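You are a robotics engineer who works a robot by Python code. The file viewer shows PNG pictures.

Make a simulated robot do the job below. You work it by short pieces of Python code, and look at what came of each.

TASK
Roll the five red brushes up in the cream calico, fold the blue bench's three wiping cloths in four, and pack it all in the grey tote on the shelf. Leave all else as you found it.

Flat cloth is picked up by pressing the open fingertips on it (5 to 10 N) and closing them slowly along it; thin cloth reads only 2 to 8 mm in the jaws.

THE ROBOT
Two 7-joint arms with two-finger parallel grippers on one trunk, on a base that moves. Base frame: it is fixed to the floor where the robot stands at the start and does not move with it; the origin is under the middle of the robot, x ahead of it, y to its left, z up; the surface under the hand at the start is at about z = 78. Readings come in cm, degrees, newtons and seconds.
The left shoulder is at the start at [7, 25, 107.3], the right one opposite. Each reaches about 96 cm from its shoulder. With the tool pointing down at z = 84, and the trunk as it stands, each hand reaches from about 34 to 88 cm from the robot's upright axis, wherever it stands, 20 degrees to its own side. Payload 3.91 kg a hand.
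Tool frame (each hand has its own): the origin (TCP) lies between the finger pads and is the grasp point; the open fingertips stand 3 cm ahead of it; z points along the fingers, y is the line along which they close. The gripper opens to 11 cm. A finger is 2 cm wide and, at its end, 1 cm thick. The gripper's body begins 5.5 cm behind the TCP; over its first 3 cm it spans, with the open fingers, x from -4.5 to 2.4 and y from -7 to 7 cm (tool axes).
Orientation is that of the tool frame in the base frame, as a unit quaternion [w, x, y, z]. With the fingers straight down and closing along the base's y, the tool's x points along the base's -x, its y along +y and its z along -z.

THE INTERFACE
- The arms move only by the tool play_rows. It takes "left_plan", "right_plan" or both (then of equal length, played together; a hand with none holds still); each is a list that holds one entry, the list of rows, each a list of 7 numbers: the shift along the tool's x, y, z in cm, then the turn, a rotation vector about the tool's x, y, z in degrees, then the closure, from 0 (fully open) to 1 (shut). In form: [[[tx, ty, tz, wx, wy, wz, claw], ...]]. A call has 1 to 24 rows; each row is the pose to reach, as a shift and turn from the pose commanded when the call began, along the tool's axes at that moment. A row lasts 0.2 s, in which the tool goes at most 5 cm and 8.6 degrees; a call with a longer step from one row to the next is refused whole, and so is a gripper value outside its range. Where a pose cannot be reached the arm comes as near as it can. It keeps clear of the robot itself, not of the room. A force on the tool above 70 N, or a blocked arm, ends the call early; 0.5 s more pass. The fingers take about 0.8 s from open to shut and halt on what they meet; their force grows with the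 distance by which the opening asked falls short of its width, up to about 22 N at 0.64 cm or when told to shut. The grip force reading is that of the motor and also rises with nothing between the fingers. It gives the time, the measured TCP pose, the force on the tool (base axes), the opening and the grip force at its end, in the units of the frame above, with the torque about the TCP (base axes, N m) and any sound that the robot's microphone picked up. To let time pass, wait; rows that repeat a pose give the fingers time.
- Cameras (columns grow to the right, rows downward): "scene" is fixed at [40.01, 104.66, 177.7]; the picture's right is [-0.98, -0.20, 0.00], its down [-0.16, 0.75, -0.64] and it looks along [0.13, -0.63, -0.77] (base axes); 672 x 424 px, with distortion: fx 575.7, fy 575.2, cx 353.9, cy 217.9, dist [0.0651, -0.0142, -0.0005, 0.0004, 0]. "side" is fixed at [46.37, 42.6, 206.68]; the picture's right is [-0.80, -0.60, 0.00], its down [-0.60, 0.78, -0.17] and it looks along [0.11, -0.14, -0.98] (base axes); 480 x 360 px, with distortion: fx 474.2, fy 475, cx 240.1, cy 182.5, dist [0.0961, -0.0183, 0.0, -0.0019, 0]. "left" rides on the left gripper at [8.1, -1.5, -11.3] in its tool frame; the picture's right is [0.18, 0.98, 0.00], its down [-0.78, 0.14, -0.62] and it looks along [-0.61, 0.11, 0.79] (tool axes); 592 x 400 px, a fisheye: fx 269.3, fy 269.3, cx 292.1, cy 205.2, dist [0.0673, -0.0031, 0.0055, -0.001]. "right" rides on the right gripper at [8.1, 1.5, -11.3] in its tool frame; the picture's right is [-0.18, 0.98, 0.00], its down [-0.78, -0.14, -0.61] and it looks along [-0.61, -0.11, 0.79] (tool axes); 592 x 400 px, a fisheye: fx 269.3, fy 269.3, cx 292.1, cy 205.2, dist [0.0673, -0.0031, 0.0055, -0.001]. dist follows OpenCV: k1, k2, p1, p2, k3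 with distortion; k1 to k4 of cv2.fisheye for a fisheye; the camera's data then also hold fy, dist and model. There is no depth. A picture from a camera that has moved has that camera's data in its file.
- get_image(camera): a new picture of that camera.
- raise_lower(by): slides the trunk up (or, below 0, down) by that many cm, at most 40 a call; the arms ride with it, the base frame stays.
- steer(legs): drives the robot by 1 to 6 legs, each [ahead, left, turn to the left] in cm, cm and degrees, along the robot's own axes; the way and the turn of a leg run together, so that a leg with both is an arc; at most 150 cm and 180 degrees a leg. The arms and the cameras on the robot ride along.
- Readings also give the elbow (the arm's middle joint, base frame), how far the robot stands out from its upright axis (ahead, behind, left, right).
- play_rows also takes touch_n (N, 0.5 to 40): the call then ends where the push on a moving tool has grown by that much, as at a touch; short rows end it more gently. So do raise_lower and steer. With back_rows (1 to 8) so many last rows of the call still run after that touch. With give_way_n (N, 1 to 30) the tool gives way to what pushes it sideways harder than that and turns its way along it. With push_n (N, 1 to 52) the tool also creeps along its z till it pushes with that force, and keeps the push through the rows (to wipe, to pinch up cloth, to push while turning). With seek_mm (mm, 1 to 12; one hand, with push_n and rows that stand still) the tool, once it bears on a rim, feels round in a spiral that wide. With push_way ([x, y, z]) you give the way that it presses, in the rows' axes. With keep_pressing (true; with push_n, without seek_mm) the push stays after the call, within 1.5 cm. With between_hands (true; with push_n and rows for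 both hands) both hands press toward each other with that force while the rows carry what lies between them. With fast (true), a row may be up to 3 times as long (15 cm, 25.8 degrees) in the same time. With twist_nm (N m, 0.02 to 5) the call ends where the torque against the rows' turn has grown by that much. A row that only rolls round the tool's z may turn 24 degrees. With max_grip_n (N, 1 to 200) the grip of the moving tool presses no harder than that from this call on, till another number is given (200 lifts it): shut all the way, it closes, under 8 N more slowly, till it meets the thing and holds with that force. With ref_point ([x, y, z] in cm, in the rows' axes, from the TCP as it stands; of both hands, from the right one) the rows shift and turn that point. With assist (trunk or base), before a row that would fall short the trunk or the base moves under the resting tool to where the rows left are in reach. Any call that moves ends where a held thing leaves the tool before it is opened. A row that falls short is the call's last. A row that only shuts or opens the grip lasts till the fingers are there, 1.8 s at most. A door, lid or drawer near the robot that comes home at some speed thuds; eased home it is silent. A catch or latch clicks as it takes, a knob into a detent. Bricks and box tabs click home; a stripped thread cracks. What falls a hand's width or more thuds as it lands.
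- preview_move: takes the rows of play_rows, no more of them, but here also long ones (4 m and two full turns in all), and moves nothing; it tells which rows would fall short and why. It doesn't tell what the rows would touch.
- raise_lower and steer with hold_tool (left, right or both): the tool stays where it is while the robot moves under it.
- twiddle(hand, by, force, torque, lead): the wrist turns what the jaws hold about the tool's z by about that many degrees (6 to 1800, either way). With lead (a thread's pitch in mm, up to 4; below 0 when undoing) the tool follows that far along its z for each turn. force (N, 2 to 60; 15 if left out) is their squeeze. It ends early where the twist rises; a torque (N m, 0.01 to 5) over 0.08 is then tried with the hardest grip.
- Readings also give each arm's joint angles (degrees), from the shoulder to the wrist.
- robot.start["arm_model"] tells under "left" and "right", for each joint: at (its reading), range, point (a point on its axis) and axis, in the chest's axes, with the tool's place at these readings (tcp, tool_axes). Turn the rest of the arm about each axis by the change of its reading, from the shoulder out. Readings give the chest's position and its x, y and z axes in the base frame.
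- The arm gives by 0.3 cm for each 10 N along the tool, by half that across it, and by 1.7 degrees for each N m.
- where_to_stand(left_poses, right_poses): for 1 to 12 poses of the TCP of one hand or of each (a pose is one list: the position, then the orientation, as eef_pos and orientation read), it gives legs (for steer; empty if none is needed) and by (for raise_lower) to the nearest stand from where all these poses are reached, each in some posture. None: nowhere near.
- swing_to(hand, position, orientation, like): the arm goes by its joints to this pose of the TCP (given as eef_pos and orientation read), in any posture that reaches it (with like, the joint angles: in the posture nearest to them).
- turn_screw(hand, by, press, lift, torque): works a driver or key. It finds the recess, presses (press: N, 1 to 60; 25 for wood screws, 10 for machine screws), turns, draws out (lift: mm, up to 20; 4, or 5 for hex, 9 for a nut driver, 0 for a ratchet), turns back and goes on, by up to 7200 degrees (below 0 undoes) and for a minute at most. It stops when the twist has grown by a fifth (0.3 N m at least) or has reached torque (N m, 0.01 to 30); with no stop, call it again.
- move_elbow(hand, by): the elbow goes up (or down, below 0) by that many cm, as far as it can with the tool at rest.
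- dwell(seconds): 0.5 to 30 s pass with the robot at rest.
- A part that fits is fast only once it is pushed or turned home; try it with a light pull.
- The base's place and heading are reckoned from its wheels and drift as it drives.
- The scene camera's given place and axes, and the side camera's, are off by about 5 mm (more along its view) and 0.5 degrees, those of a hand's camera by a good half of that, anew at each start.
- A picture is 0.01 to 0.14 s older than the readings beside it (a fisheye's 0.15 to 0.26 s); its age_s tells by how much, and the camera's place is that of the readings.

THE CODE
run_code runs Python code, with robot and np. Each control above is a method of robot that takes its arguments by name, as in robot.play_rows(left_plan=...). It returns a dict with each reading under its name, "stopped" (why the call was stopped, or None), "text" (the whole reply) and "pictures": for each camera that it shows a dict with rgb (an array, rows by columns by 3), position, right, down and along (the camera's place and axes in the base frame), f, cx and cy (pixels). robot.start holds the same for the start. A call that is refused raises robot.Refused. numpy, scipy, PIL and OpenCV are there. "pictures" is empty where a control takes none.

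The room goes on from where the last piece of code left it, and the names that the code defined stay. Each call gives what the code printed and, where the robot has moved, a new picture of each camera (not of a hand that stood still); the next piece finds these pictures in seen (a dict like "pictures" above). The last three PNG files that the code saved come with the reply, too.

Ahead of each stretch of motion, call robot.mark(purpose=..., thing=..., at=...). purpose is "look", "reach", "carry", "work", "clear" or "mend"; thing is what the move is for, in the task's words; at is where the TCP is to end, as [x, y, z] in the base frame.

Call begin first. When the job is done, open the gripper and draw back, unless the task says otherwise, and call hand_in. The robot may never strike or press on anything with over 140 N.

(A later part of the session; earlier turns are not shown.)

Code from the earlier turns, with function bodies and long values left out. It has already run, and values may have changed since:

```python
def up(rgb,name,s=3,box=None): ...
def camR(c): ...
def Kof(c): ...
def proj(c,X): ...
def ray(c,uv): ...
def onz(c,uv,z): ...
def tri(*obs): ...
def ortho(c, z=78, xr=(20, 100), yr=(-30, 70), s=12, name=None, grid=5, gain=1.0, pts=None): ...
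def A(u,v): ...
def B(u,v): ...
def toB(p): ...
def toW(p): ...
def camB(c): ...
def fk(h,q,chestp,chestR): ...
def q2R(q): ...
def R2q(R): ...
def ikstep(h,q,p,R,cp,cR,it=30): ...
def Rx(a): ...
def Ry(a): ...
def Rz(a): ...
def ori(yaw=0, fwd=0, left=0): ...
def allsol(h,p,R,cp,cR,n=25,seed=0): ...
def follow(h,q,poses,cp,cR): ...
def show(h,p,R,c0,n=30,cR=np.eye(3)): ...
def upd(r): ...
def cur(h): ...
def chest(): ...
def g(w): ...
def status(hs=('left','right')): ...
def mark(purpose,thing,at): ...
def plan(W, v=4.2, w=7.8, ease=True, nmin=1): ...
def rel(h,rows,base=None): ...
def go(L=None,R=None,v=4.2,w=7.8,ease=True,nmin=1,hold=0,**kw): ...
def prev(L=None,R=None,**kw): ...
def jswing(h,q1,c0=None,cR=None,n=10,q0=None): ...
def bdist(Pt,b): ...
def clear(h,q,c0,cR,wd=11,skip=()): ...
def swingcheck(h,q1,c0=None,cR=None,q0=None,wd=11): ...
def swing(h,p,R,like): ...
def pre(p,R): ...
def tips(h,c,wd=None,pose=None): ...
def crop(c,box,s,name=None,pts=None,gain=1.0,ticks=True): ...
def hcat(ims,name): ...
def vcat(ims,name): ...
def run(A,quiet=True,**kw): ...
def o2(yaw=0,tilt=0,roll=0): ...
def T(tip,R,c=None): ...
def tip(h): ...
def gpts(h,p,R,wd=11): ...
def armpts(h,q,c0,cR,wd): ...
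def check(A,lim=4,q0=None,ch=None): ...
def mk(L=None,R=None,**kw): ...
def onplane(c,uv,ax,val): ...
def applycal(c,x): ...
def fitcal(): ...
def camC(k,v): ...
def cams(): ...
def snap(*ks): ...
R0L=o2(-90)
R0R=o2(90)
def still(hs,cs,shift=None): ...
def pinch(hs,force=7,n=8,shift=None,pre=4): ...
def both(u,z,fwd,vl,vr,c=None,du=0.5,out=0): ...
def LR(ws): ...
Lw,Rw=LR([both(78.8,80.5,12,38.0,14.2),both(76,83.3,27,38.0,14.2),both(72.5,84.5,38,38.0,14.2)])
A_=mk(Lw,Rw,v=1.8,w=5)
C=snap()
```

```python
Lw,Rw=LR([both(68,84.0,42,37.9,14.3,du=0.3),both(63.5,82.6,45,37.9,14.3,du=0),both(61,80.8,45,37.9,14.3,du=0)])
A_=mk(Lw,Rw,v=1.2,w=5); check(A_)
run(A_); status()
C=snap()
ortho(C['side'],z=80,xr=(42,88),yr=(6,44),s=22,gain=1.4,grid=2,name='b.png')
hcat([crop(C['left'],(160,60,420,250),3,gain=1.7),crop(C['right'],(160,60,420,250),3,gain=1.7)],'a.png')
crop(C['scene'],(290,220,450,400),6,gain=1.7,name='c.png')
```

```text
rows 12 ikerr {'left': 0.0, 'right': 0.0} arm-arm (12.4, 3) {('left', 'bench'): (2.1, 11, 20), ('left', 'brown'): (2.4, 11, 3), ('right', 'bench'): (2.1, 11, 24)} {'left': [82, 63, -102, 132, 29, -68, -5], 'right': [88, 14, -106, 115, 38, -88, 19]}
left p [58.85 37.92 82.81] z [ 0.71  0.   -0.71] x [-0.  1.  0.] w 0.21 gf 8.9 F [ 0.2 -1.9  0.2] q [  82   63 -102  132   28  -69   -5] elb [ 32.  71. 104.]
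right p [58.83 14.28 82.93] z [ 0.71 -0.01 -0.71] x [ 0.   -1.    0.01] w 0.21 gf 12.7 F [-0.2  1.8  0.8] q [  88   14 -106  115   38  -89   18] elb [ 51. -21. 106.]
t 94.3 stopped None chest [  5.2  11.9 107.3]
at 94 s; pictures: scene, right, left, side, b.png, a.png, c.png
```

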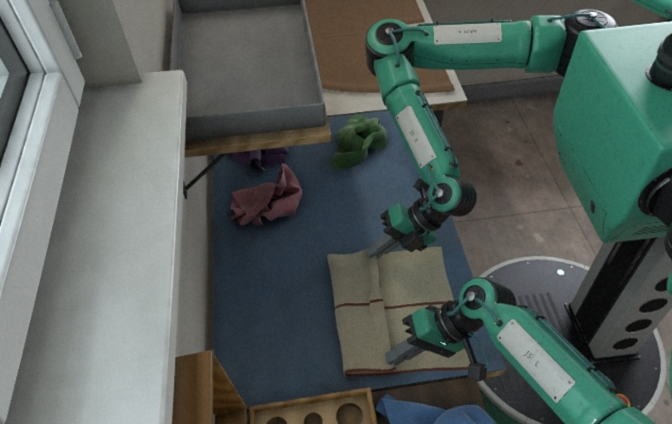

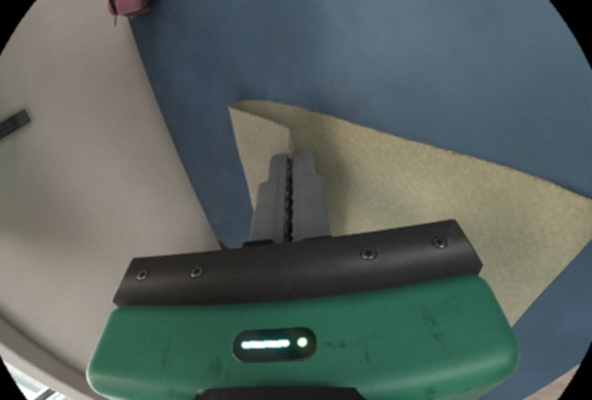

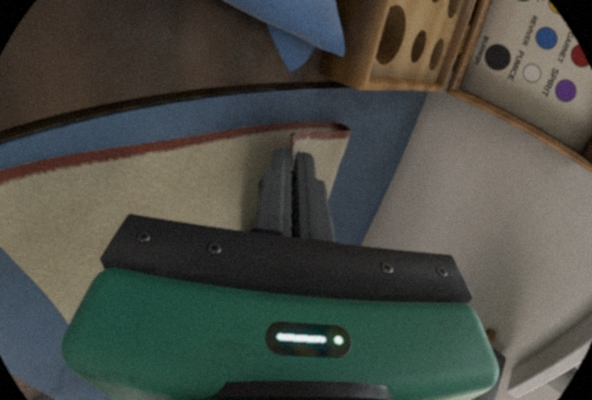

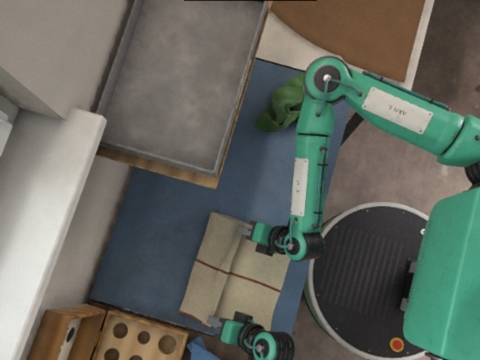

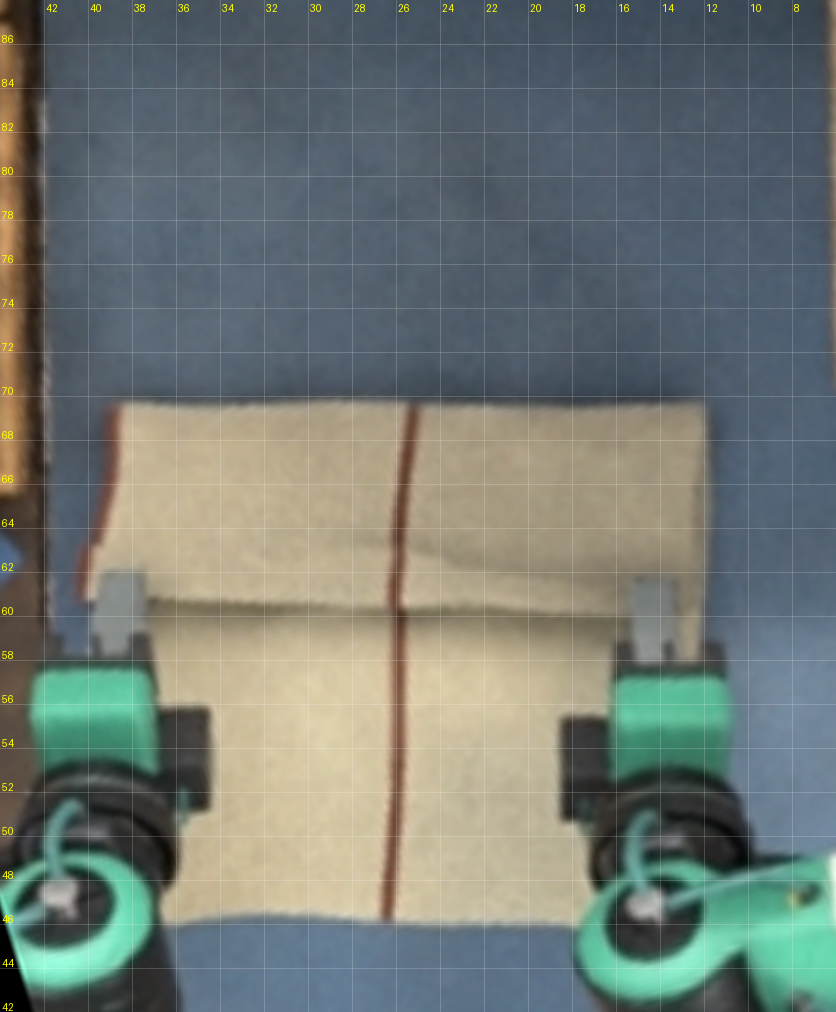

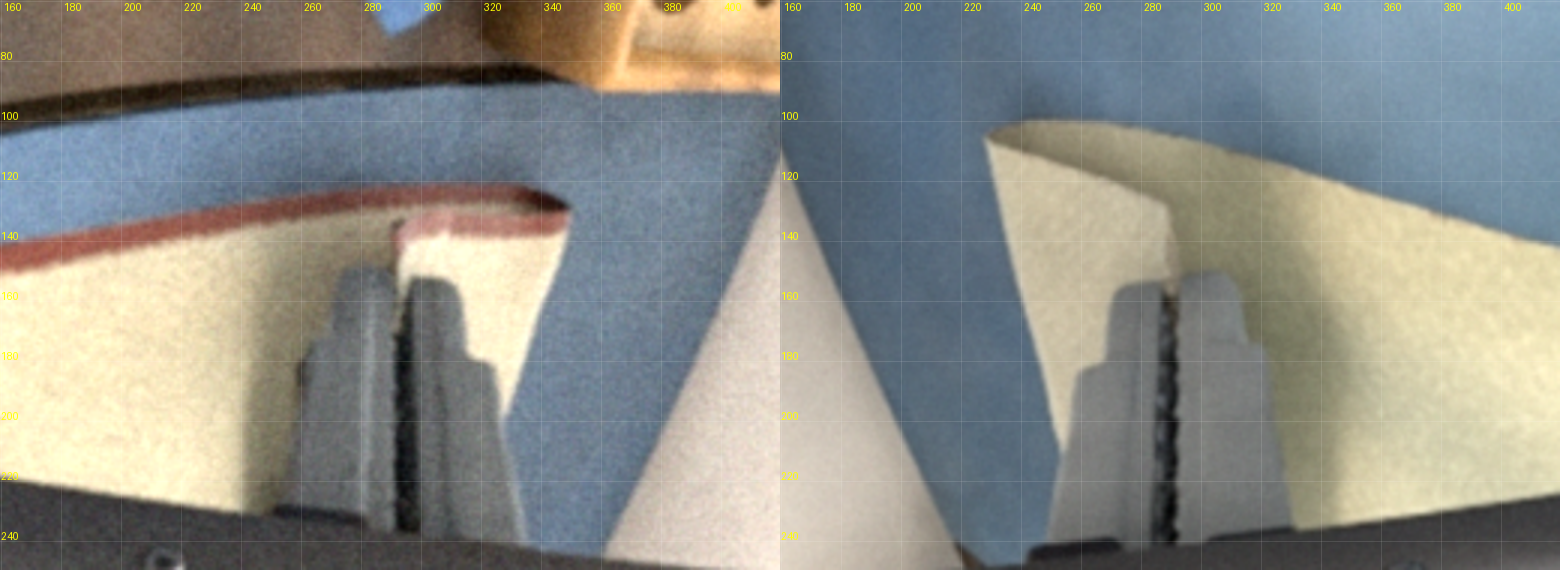

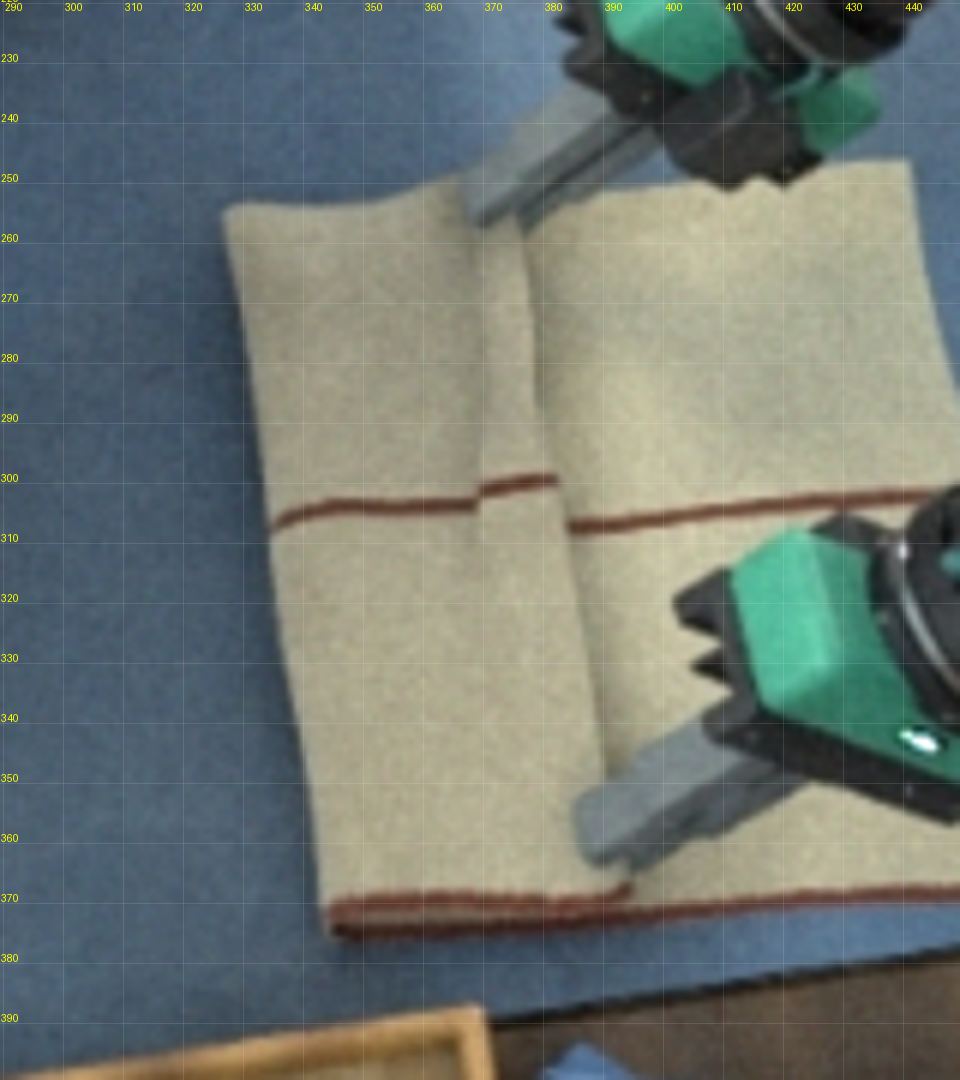

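```python
Lw,Rw=LR([both(61.5,79.8,45,37.9,14.3,du=0),both(62.3,79.15,45,37.9,14.3,du=0)])
go(Lw,Rw,v=0.7,touch_n=4); status()
mark('clear','cream calico',(55,38,86))
Lw,Rw=LR([both(62.0,79.6,45,37.9,14.3,g(1.5),du=0)])
go(Lw,Rw,ease=False,nmin=2,hold=2)
mark('reach','cream calico',(48.2,38,81.1))
Lw,Rw=LR([both(58.5,82.5,38,37.9,14.3,g(2.0),du=0),both(52,82.5,12,38,14.5,g(3.0),du=0),both(48.3,79.8,0,38,14.7,g(3.0),du=0)])
A_=mk(Lw,Rw,v=3); check(A_); run(A_); status()
C=snap()
ortho(C['side'],z=80,xr=(42,78),yr=(6,44),s=22,gain=1.4,grid=2,name='b.png')
hcat([ortho(C['left'],z=78.1,xr=(38,72),yr=(24,46),s=22,gain=1.6,grid=2),ortho(C['right'],z=78.1,xr=(38,72),yr=(6,28),s=22,gain=1.4,grid=2)],'a.png')
crop(C['scene'],(290,220,480,400),6,gain=1.7,name='c.png')
```

```text
left p [60.13 37.86 81.41] z [ 0.71  0.   -0.7 ] x [-0.  1.  0.] w 0.21 gf 9.3 F [-1.  -2.5  1.7] q [  81   62 -102  129   27  -67   -5] elb [ 32.  71. 104.]
right p [60.16 14.4  81.32] z [ 0.71  0.   -0.71] x [ 0. -1. -0.] w 0.21 gf 14.2 F [-0.7  3.1  1.6] q [  88   14 -107  113   36  -86   18] elb [ 51. -21. 105.]
t 95.8 stopped None chest [  5.2  11.9 107.3]
rows 8 ikerr {'left': 0.0, 'right': 0.0} arm-arm (12.1, 7) {('left', 'bench'): (1.6, 0, 20), ('left', 'brown'): (2.5, 0, 3), ('right', 'bench'): (1.6, 0, 24)} {'left': [90, 62, -100, 129, 84, -82, -23], 'right': [84, 16, -92, 112, 83, -89, 7]}
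left p [48.28 38.02 82.85] z [ 0.  0. -1.] x [0. 1. 0.] w 3.13 gf 0.0 F [-0.2 -0.   0.3] q [  90   62 -100  130   84  -83  -22] elb [ 32.  71. 107.]
right p [48.28 14.82 82.86] z [-0.  0. -1.] x [-0.01 -1.   -0.  ] w 3.11 gf 0.0 F [ 0.1  0.1 -0.1] q [ 83  16 -92 113  83 -89   7] elb [ 50. -22. 103.]
t 99.0 stopped None chest [  5.2  11.9 107.3]
at 99 s; pictures: scene, right, left, side, b.png, a.png, c.png
```

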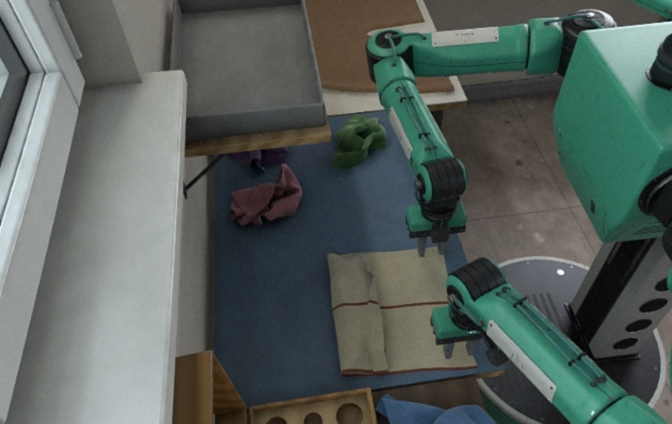

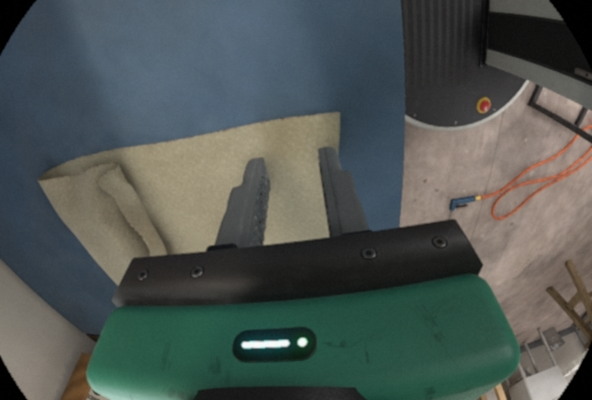

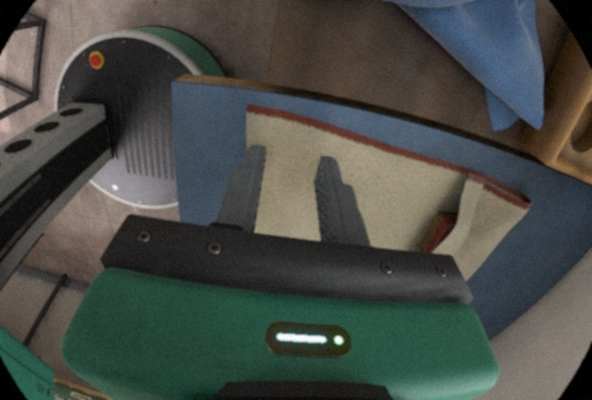

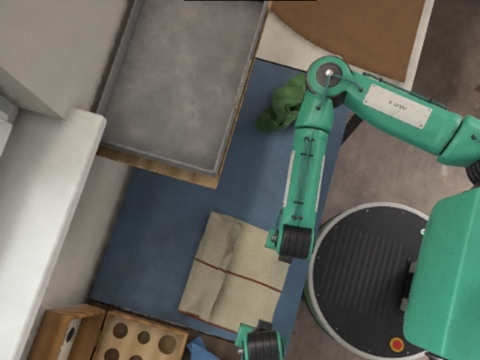

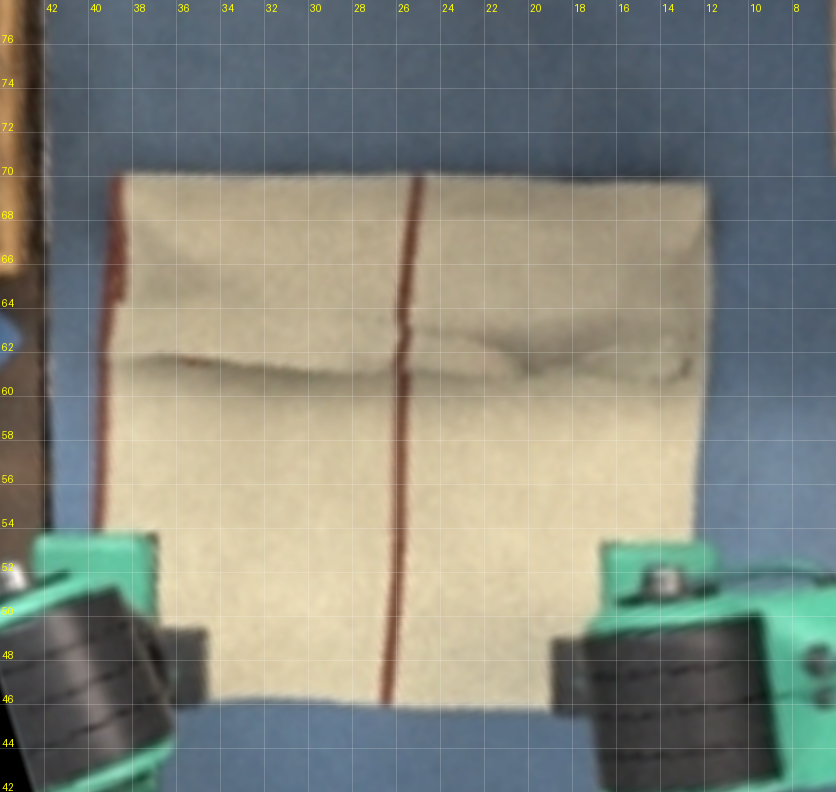

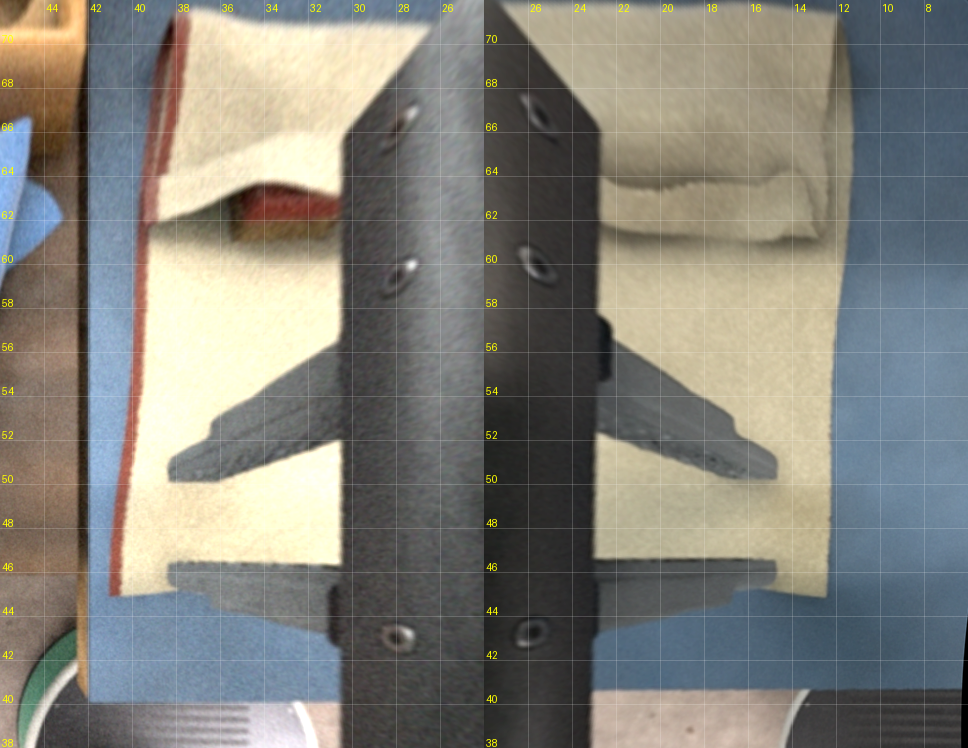

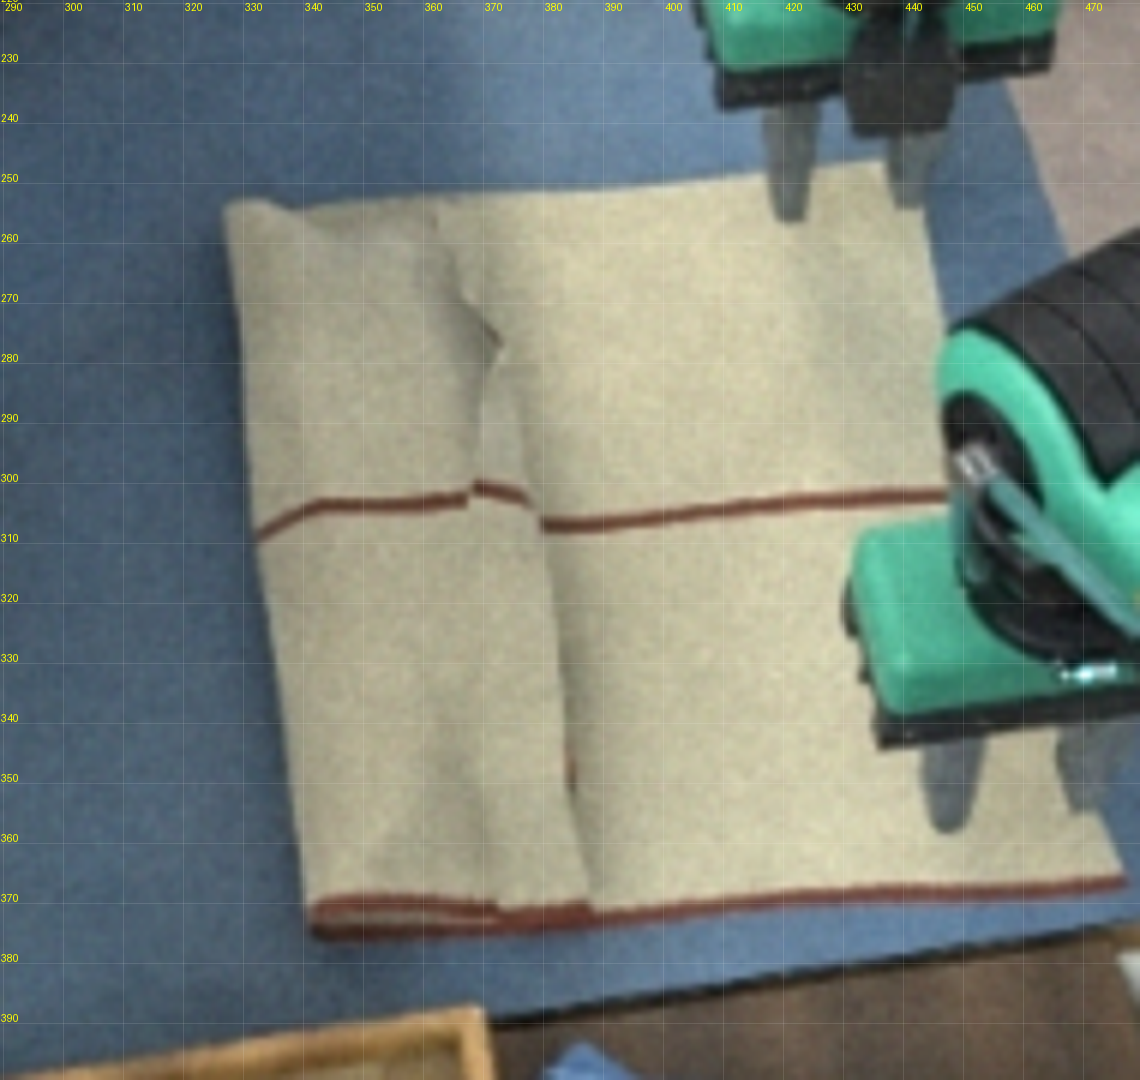

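```python
mark('work','cream calico',(47.3,38.3,81.1))
go([T((47.3,38.4,78.3),R0L)],[T((47.35,14.7,78.5),R0R)],v=0.8,touch_n=3); 
pinch(['left','right'],n=5,pre=3); status()
C=snap('left','right')
hcat([crop(C['left'],(230,80,360,250),4,gain=1.7),crop(C['right'],(230,80,360,250),4,gain=1.6)],'a.png')
```

```text
left p [47.32 38.35 80.91] z [ 0.  0. -1.] x [0. 1. 0.] w 0.19 gf 22.0 F [-0.6  0.1  6. ] q [  88   63 -100  130   81  -81  -22] elb [ 32.  71. 106.]
right p [47.4  14.72 81.25] z [-0. -0. -1.] x [ 0.01 -1.    0.  ] w 0.21 gf 13.3 F [-1.2  0.1  7.1] q [ 82  16 -93 114  81 -88   8] elb [ 50. -22. 102.]
t 103.5 stopped None chest [  5.1  11.8 107.3]
at 104 s; pictures: scene, right, left, side, a.png
```

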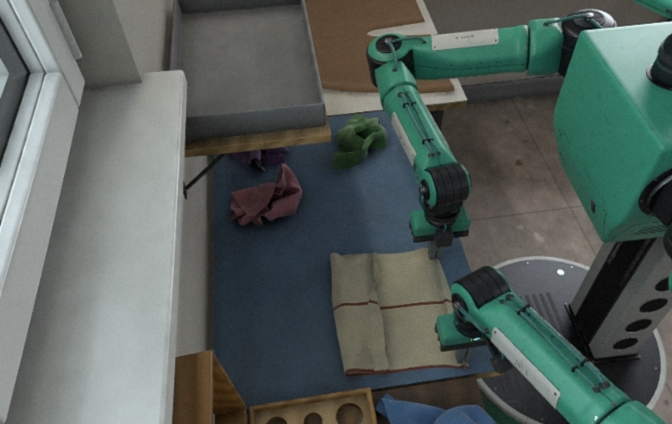

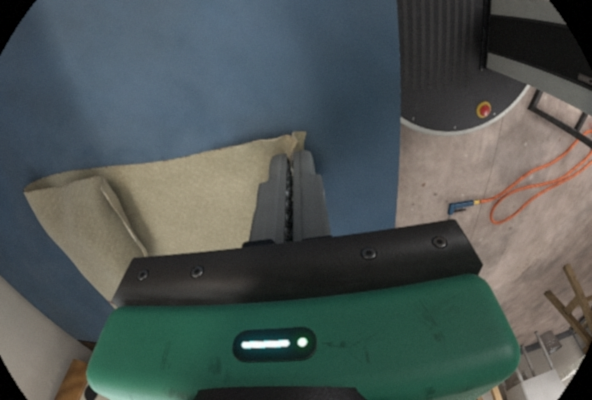

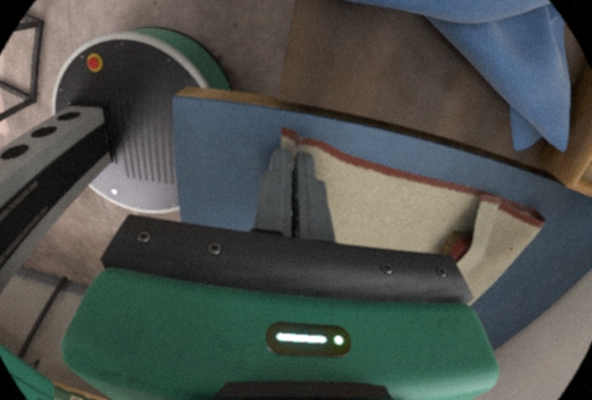

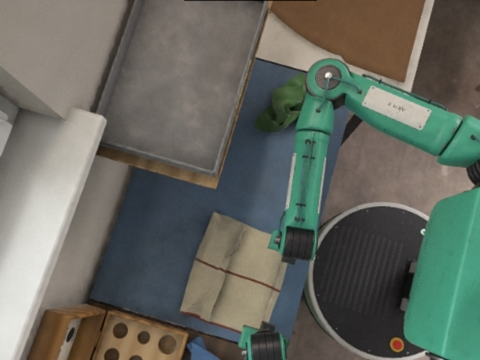

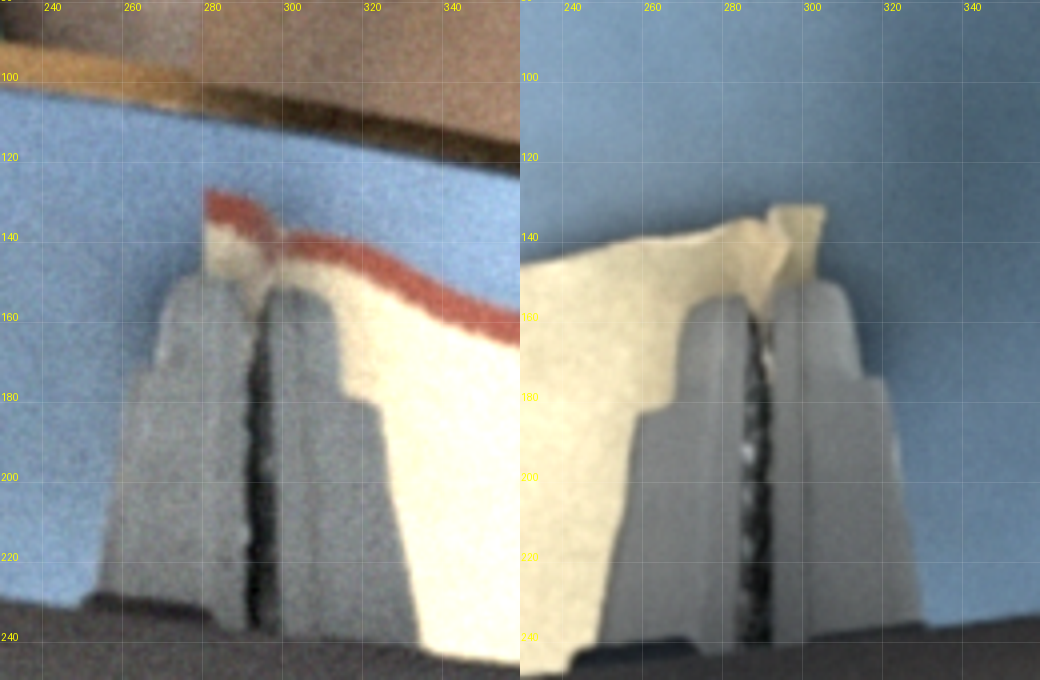

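```python
Lw,Rw=LR([both(48.3,82,5,38.3,14.75,du=0),both(53,88,15,38.25,14.8,du=0),both(60,91,27,38.2,14.8,du=0),both(66.3,90.2,30,38.2,14.7,du=0),both(71.3,86,27,38.1,14.6,du=0),both(73.6,82,22,38.05,14.55,du=0),both(74,79.6,20,38.0,14.5,du=0)])
A_=mk(Lw,Rw,v=2.0,w=5); Q=check(A_)
```

```text
rows 21 ikerr {'left': 0.0, 'right': 0.0} arm-arm (12.2, 6) {('left', 'bench'): (1.0, 0, 18), ('left', 'brown'): (3.2, 1, 20), ('right', 'bench'): (1.2, 0, 22), ('right', 'shelf'): (1.9, 17, 30)} {'left': [88, 46, -97, 95, 72, -69, -37], 'right': [86, 11, -94, 79, 68, -77, -18]}
at 104 s; pictures: none, as the robot has not moved
```

```python
mark('work','cream calico',(73,38,82.4))
run(A_); status()
C=snap()
ortho(C['side'],z=80,xr=(50,84),yr=(6,44),s=22,gain=1.4,grid=2,name='b.png')
hcat([crop(C['left'],(60,60,360,260),2.6,gain=1.7),crop(C['right'],(230,60,530,260),2.6,gain=1.7)],'a.png')
crop(C['scene'],(280,220,440,400),6,gain=1.7,name='c.png')
```

```text
left p [73.06 38.02 82.09] z [ 0.34 -0.   -0.94] x [ 0.  1. -0.] w 0.19 gf 22.4 F [-0.  -0.1  0. ] q [ 87  47 -96  96  71 -69 -37] elb [ 41.  64. 106.]
right p [73.   14.31 82.17] z [ 0.34 -0.   -0.94] x [-0.01 -1.    0.  ] w 0.21 gf 13.3 F [-0.2  0.4  0.2] q [ 86  12 -95  81  67 -77 -17] elb [ 51. -19. 104.]
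t 108.1 stopped None chest [  5.3  11.9 107.3]
at 108 s; pictures: scene, right, left, side, b.png, a.png, c.png
```

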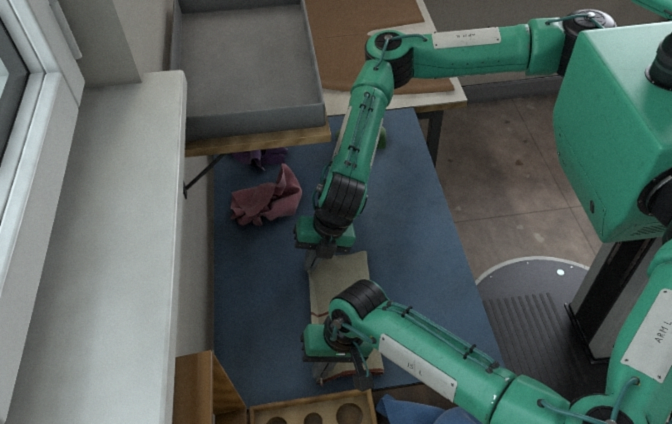

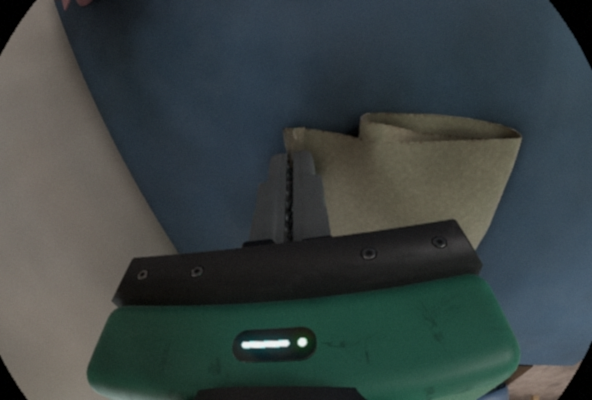

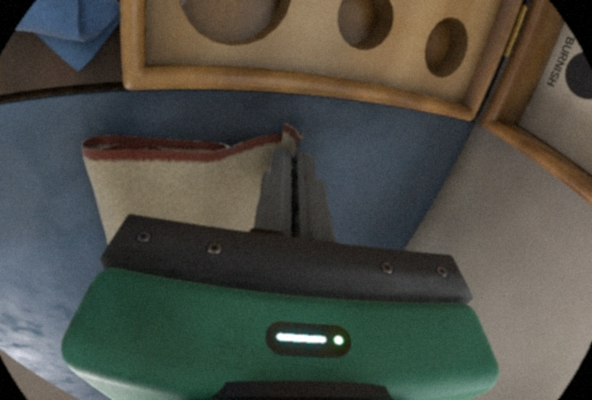

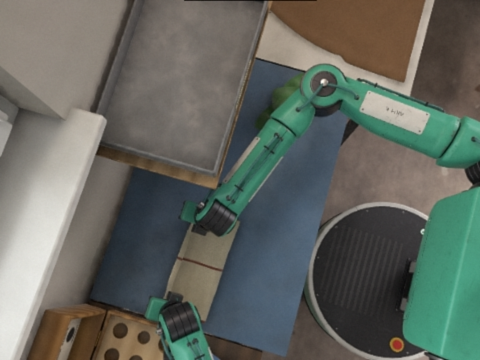

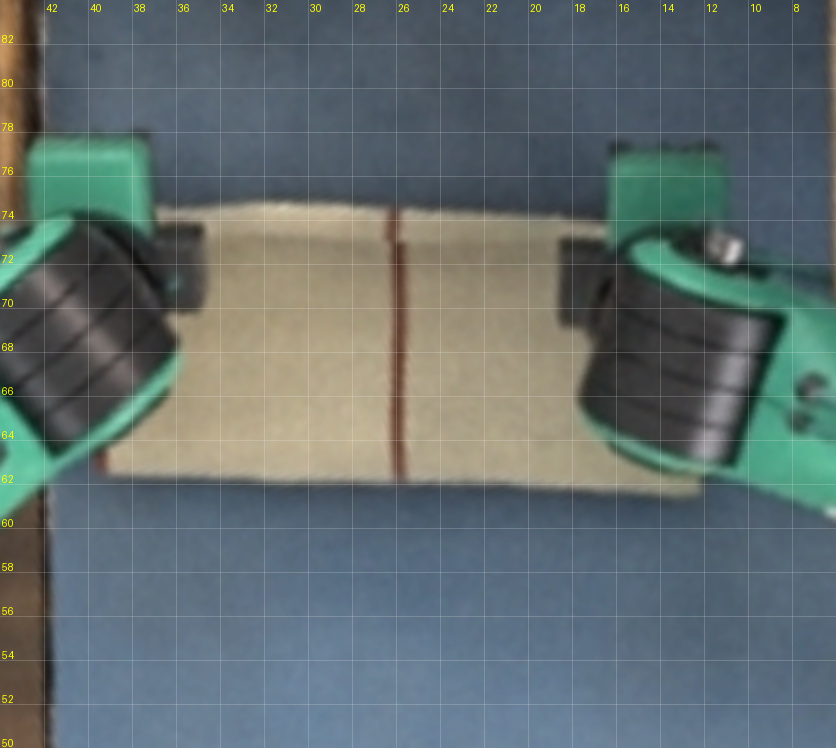

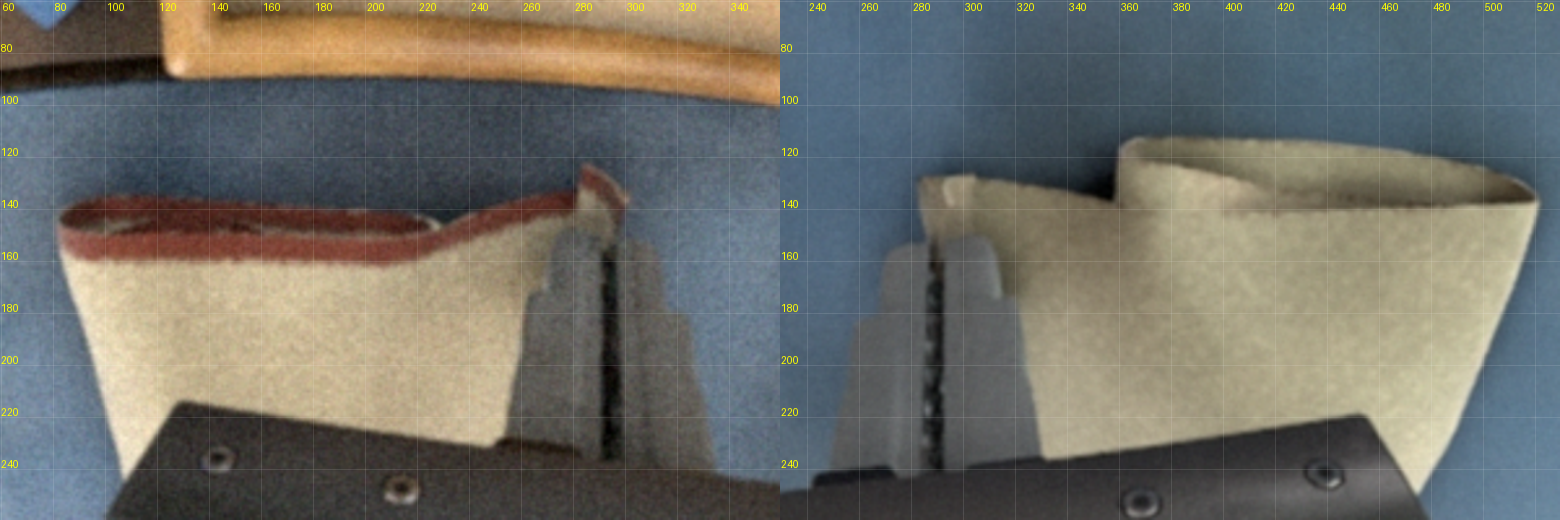

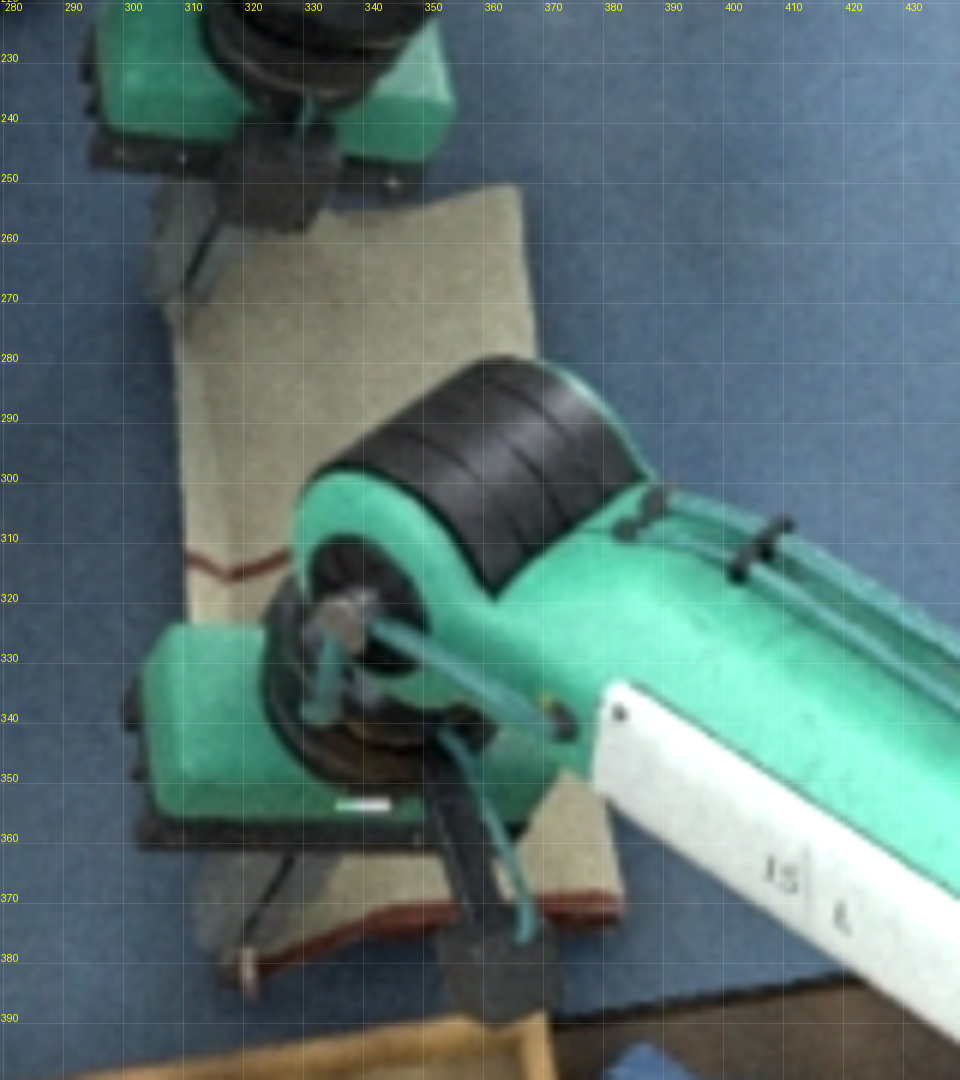

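```python
mark('clear','cream calico',(76,38,85))
Lw,Rw=LR([both(74.5,79.2,20,38.0,14.5,du=0),both(75.3,79.15,18,38.0,14.5,g(1.6),du=0),both(77.8,79.3,14,38.0,14.5,g(1.6),du=0)])
go(Lw,Rw,v=0.8,ease=False)
mark('reach','red brushes rolled in the calico',(65.7,26.2,81.4))
Lw=[T((78,37.5,82.5),ori(-90,10),g(3)),T((72,33,85),R0L,g(9)),T((66.5,27,84.5),R0L,g(10.6)),T((65.7,26.2,82),R0L)]
Rw=[T((77.5,13.5,82),ori(90,18),g(2)),T((70,5,83),ori(85,20),g(3)),T((61,-2,86),ori(80,10)),T((57,-4,87),ori(80,5))]
A_=mk(Lw,Rw,v=3.5); check(A_)
run(A_); status()
C=snap()
ortho(C['side'],z=79.5,xr=(50,84),yr=(6,44),s=22,gain=1.4,grid=2,name='b.png')
ortho(C['left'],z=80,xr=(54,84),yr=(16,44),s=25,gain=1.6,grid=2,name='a.png')
crop(C['scene'],(280,220,440,400),6,gain=1.7,name='c.png')
```

```text
rows 10 ikerr {'left': 0.0, 'right': 0.0} arm-arm (12.6, 0) {('left', 'bench'): (3.0, 0, 18), ('left', 'brown'): (3.7, 0, 24), ('right', 'bench'): (2.6, 0, 24), ('right', 'shelf'): (0.4, 2, 30), ('right', 'tote'): (3.1, 2, 30), ('right', 'brL2'): (3.4, 0, 30)} {'left': [91, 34, -96, 96, 90, -85, -29], 'right': [91, 42, -88, 116, 87, -90, -6]}
left p [65.77 26.27 85.05] z [-0. -0. -1.] x [ 0.  1. -0.] w 10.54 gf 0.0 F [-0.1 -0.6  0. ] q [ 91  35 -95  96  90 -85 -29] elb [ 46.  58. 107.]
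right p [56.74 -4.06 90.13] z [ 0.08 -0.   -1.  ] x [-0.17 -0.98 -0.01] w 3.0 gf 0.1 F [0.  0.1 0.1] q [ 92  43 -89 116  87 -90  -6] elb [ 42. -39. 108.]
t 112.9 stopped None chest [  5.2  11.7 107.2]
at 113 s; pictures: scene, right, left, side, b.png, a.png, c.png
```

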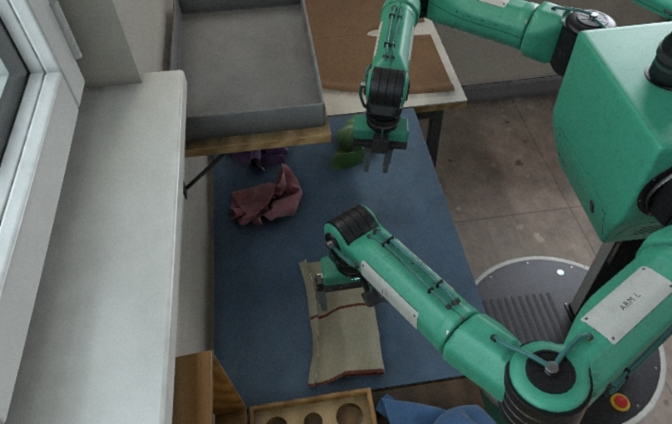

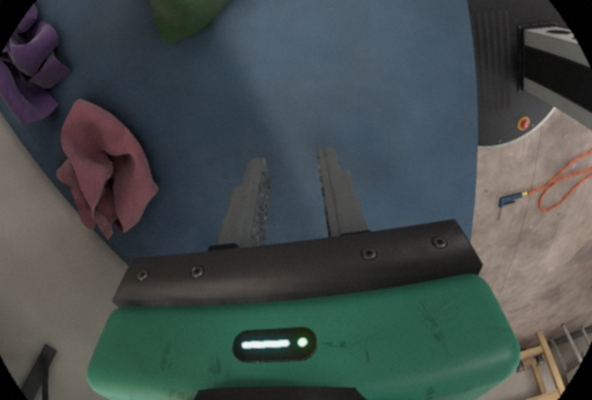

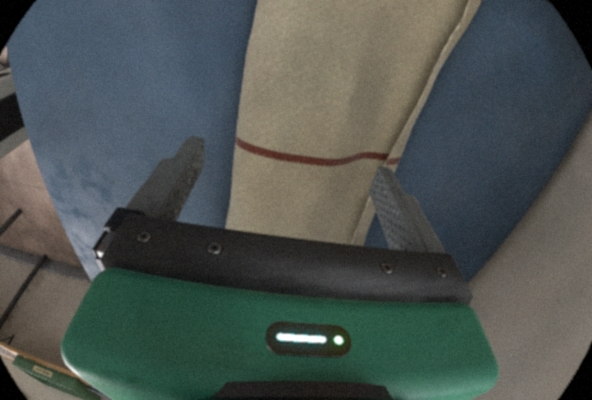

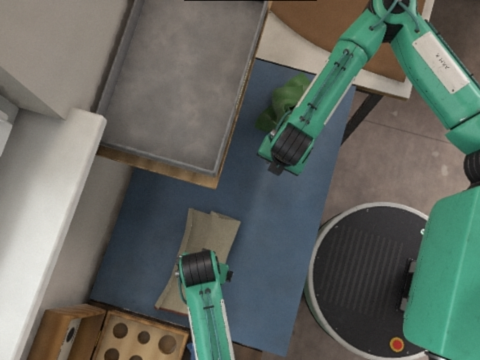

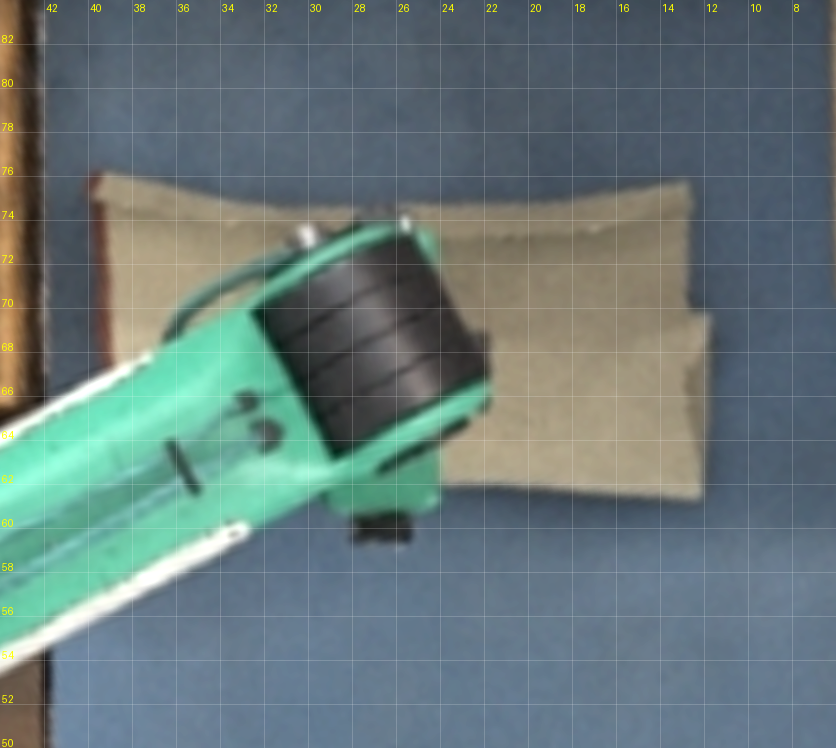

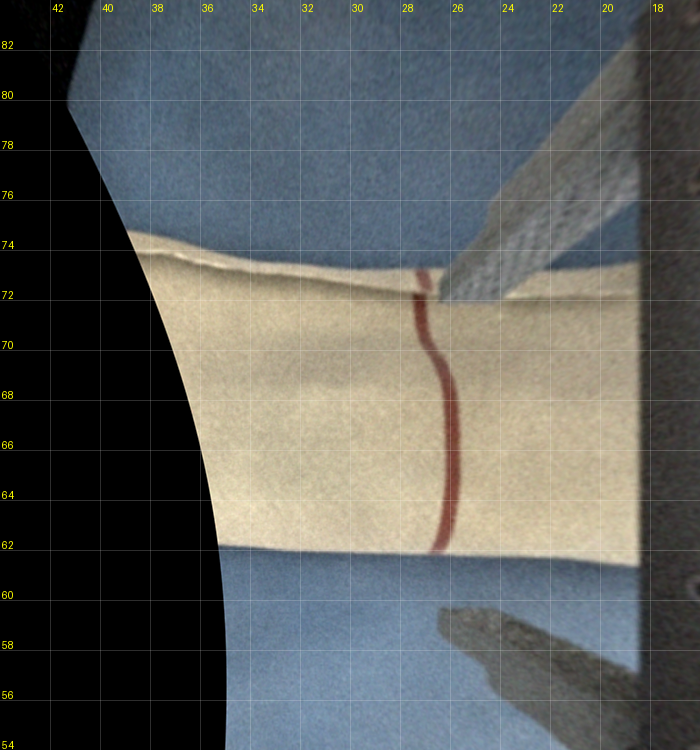

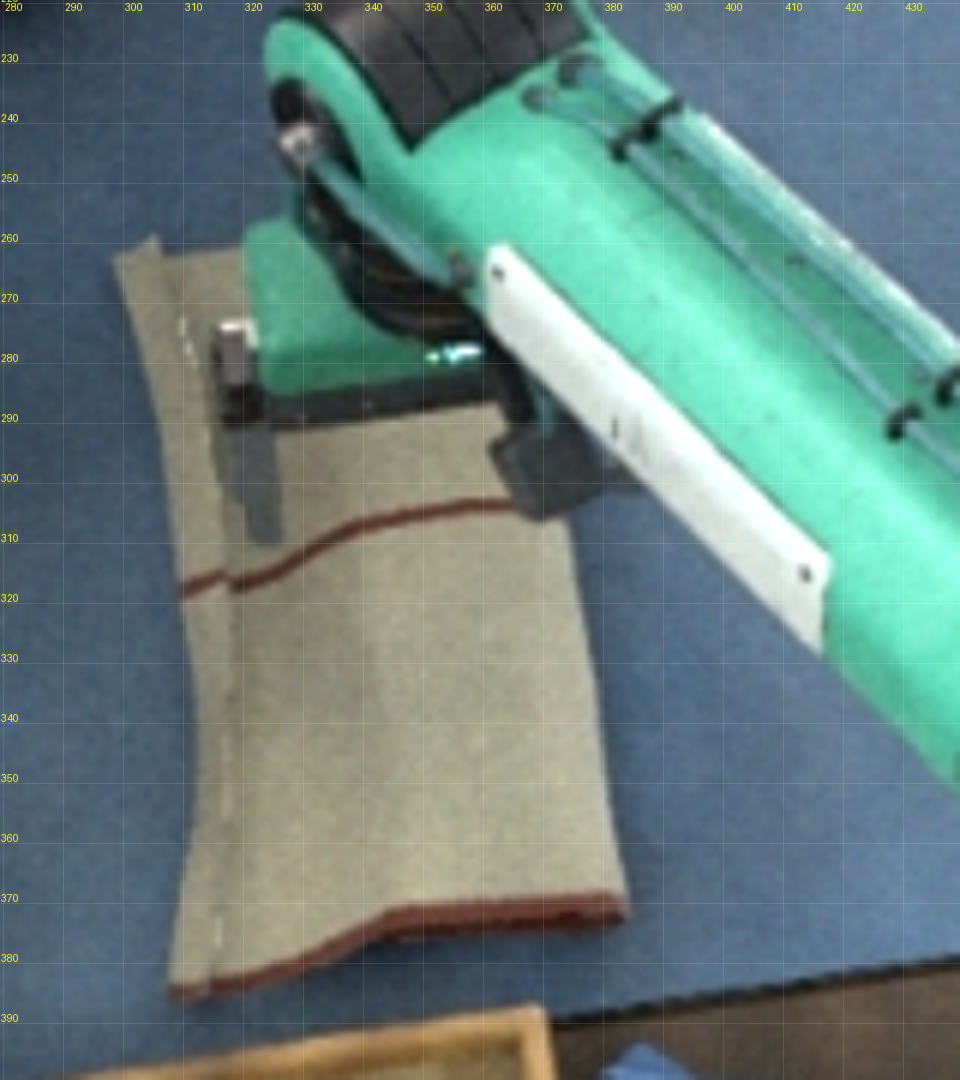

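```python
go([T((65.6,26.2,78.45),R0L,g(9.8))],v=1.0,touch_n=3); status(['left'])
go([(None,None,1.0)],ease=False,nmin=4,hold=3,max_grip_n=14); status(['left'])
mark('work','red brushes rolled in the calico',(81,26.2,81.5))
go([T((66.2,26.2,81),R0L),T((68,26.2,84.0),R0L)],v=1.5); status(['left'])
C=snap()
hcat([crop(C['scene'],(290,230,410,390),6,gain=1.7),crop(C['side'],(160,190,260,330),6,gain=1.4)],'a.png')
```

```text
left p [65.56 26.13 81.38] z [-0. -0. -1.] x [ 0.  1. -0.] w 9.93 gf 0.2 F [-0.3  0.   0.1] q [ 88  34 -96  96  87 -82 -29] elb [ 46.  58. 106.]
t 114.9 stopped None chest [  5.2  11.7 107.2]
left p [65.53 26.12 81.46] z [-0.  0. -1.] x [0. 1. 0.] w 7.43 gf 11.0 F [-0.4 -1.1  2.9] q [ 88  34 -96  96  87 -83 -28] elb [ 46.  58. 106.]
t 117.6 stopped None chest [  5.2  11.7 107.2]
  >> stopped in row 4 (left hand): the held thing left the tool; the commanded pose is now the measured one
left p [66.7  26.29 85.  ] z [ 0.01  0.   -1.  ] x [0. 1. 0.] w 5.67 gf 0.0 F [ 0.2 -0.4  0.3] q [ 90  34 -95  94  90 -85 -30] elb [ 46.  57. 107.]
t 118.9 stopped stopped in row 4 (left hand): the held thing left the tool; the commanded pose is now the measured one chest [  5.2  11.7 107.4]
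at 121 s; pictures: scene, left, side, a.png
```

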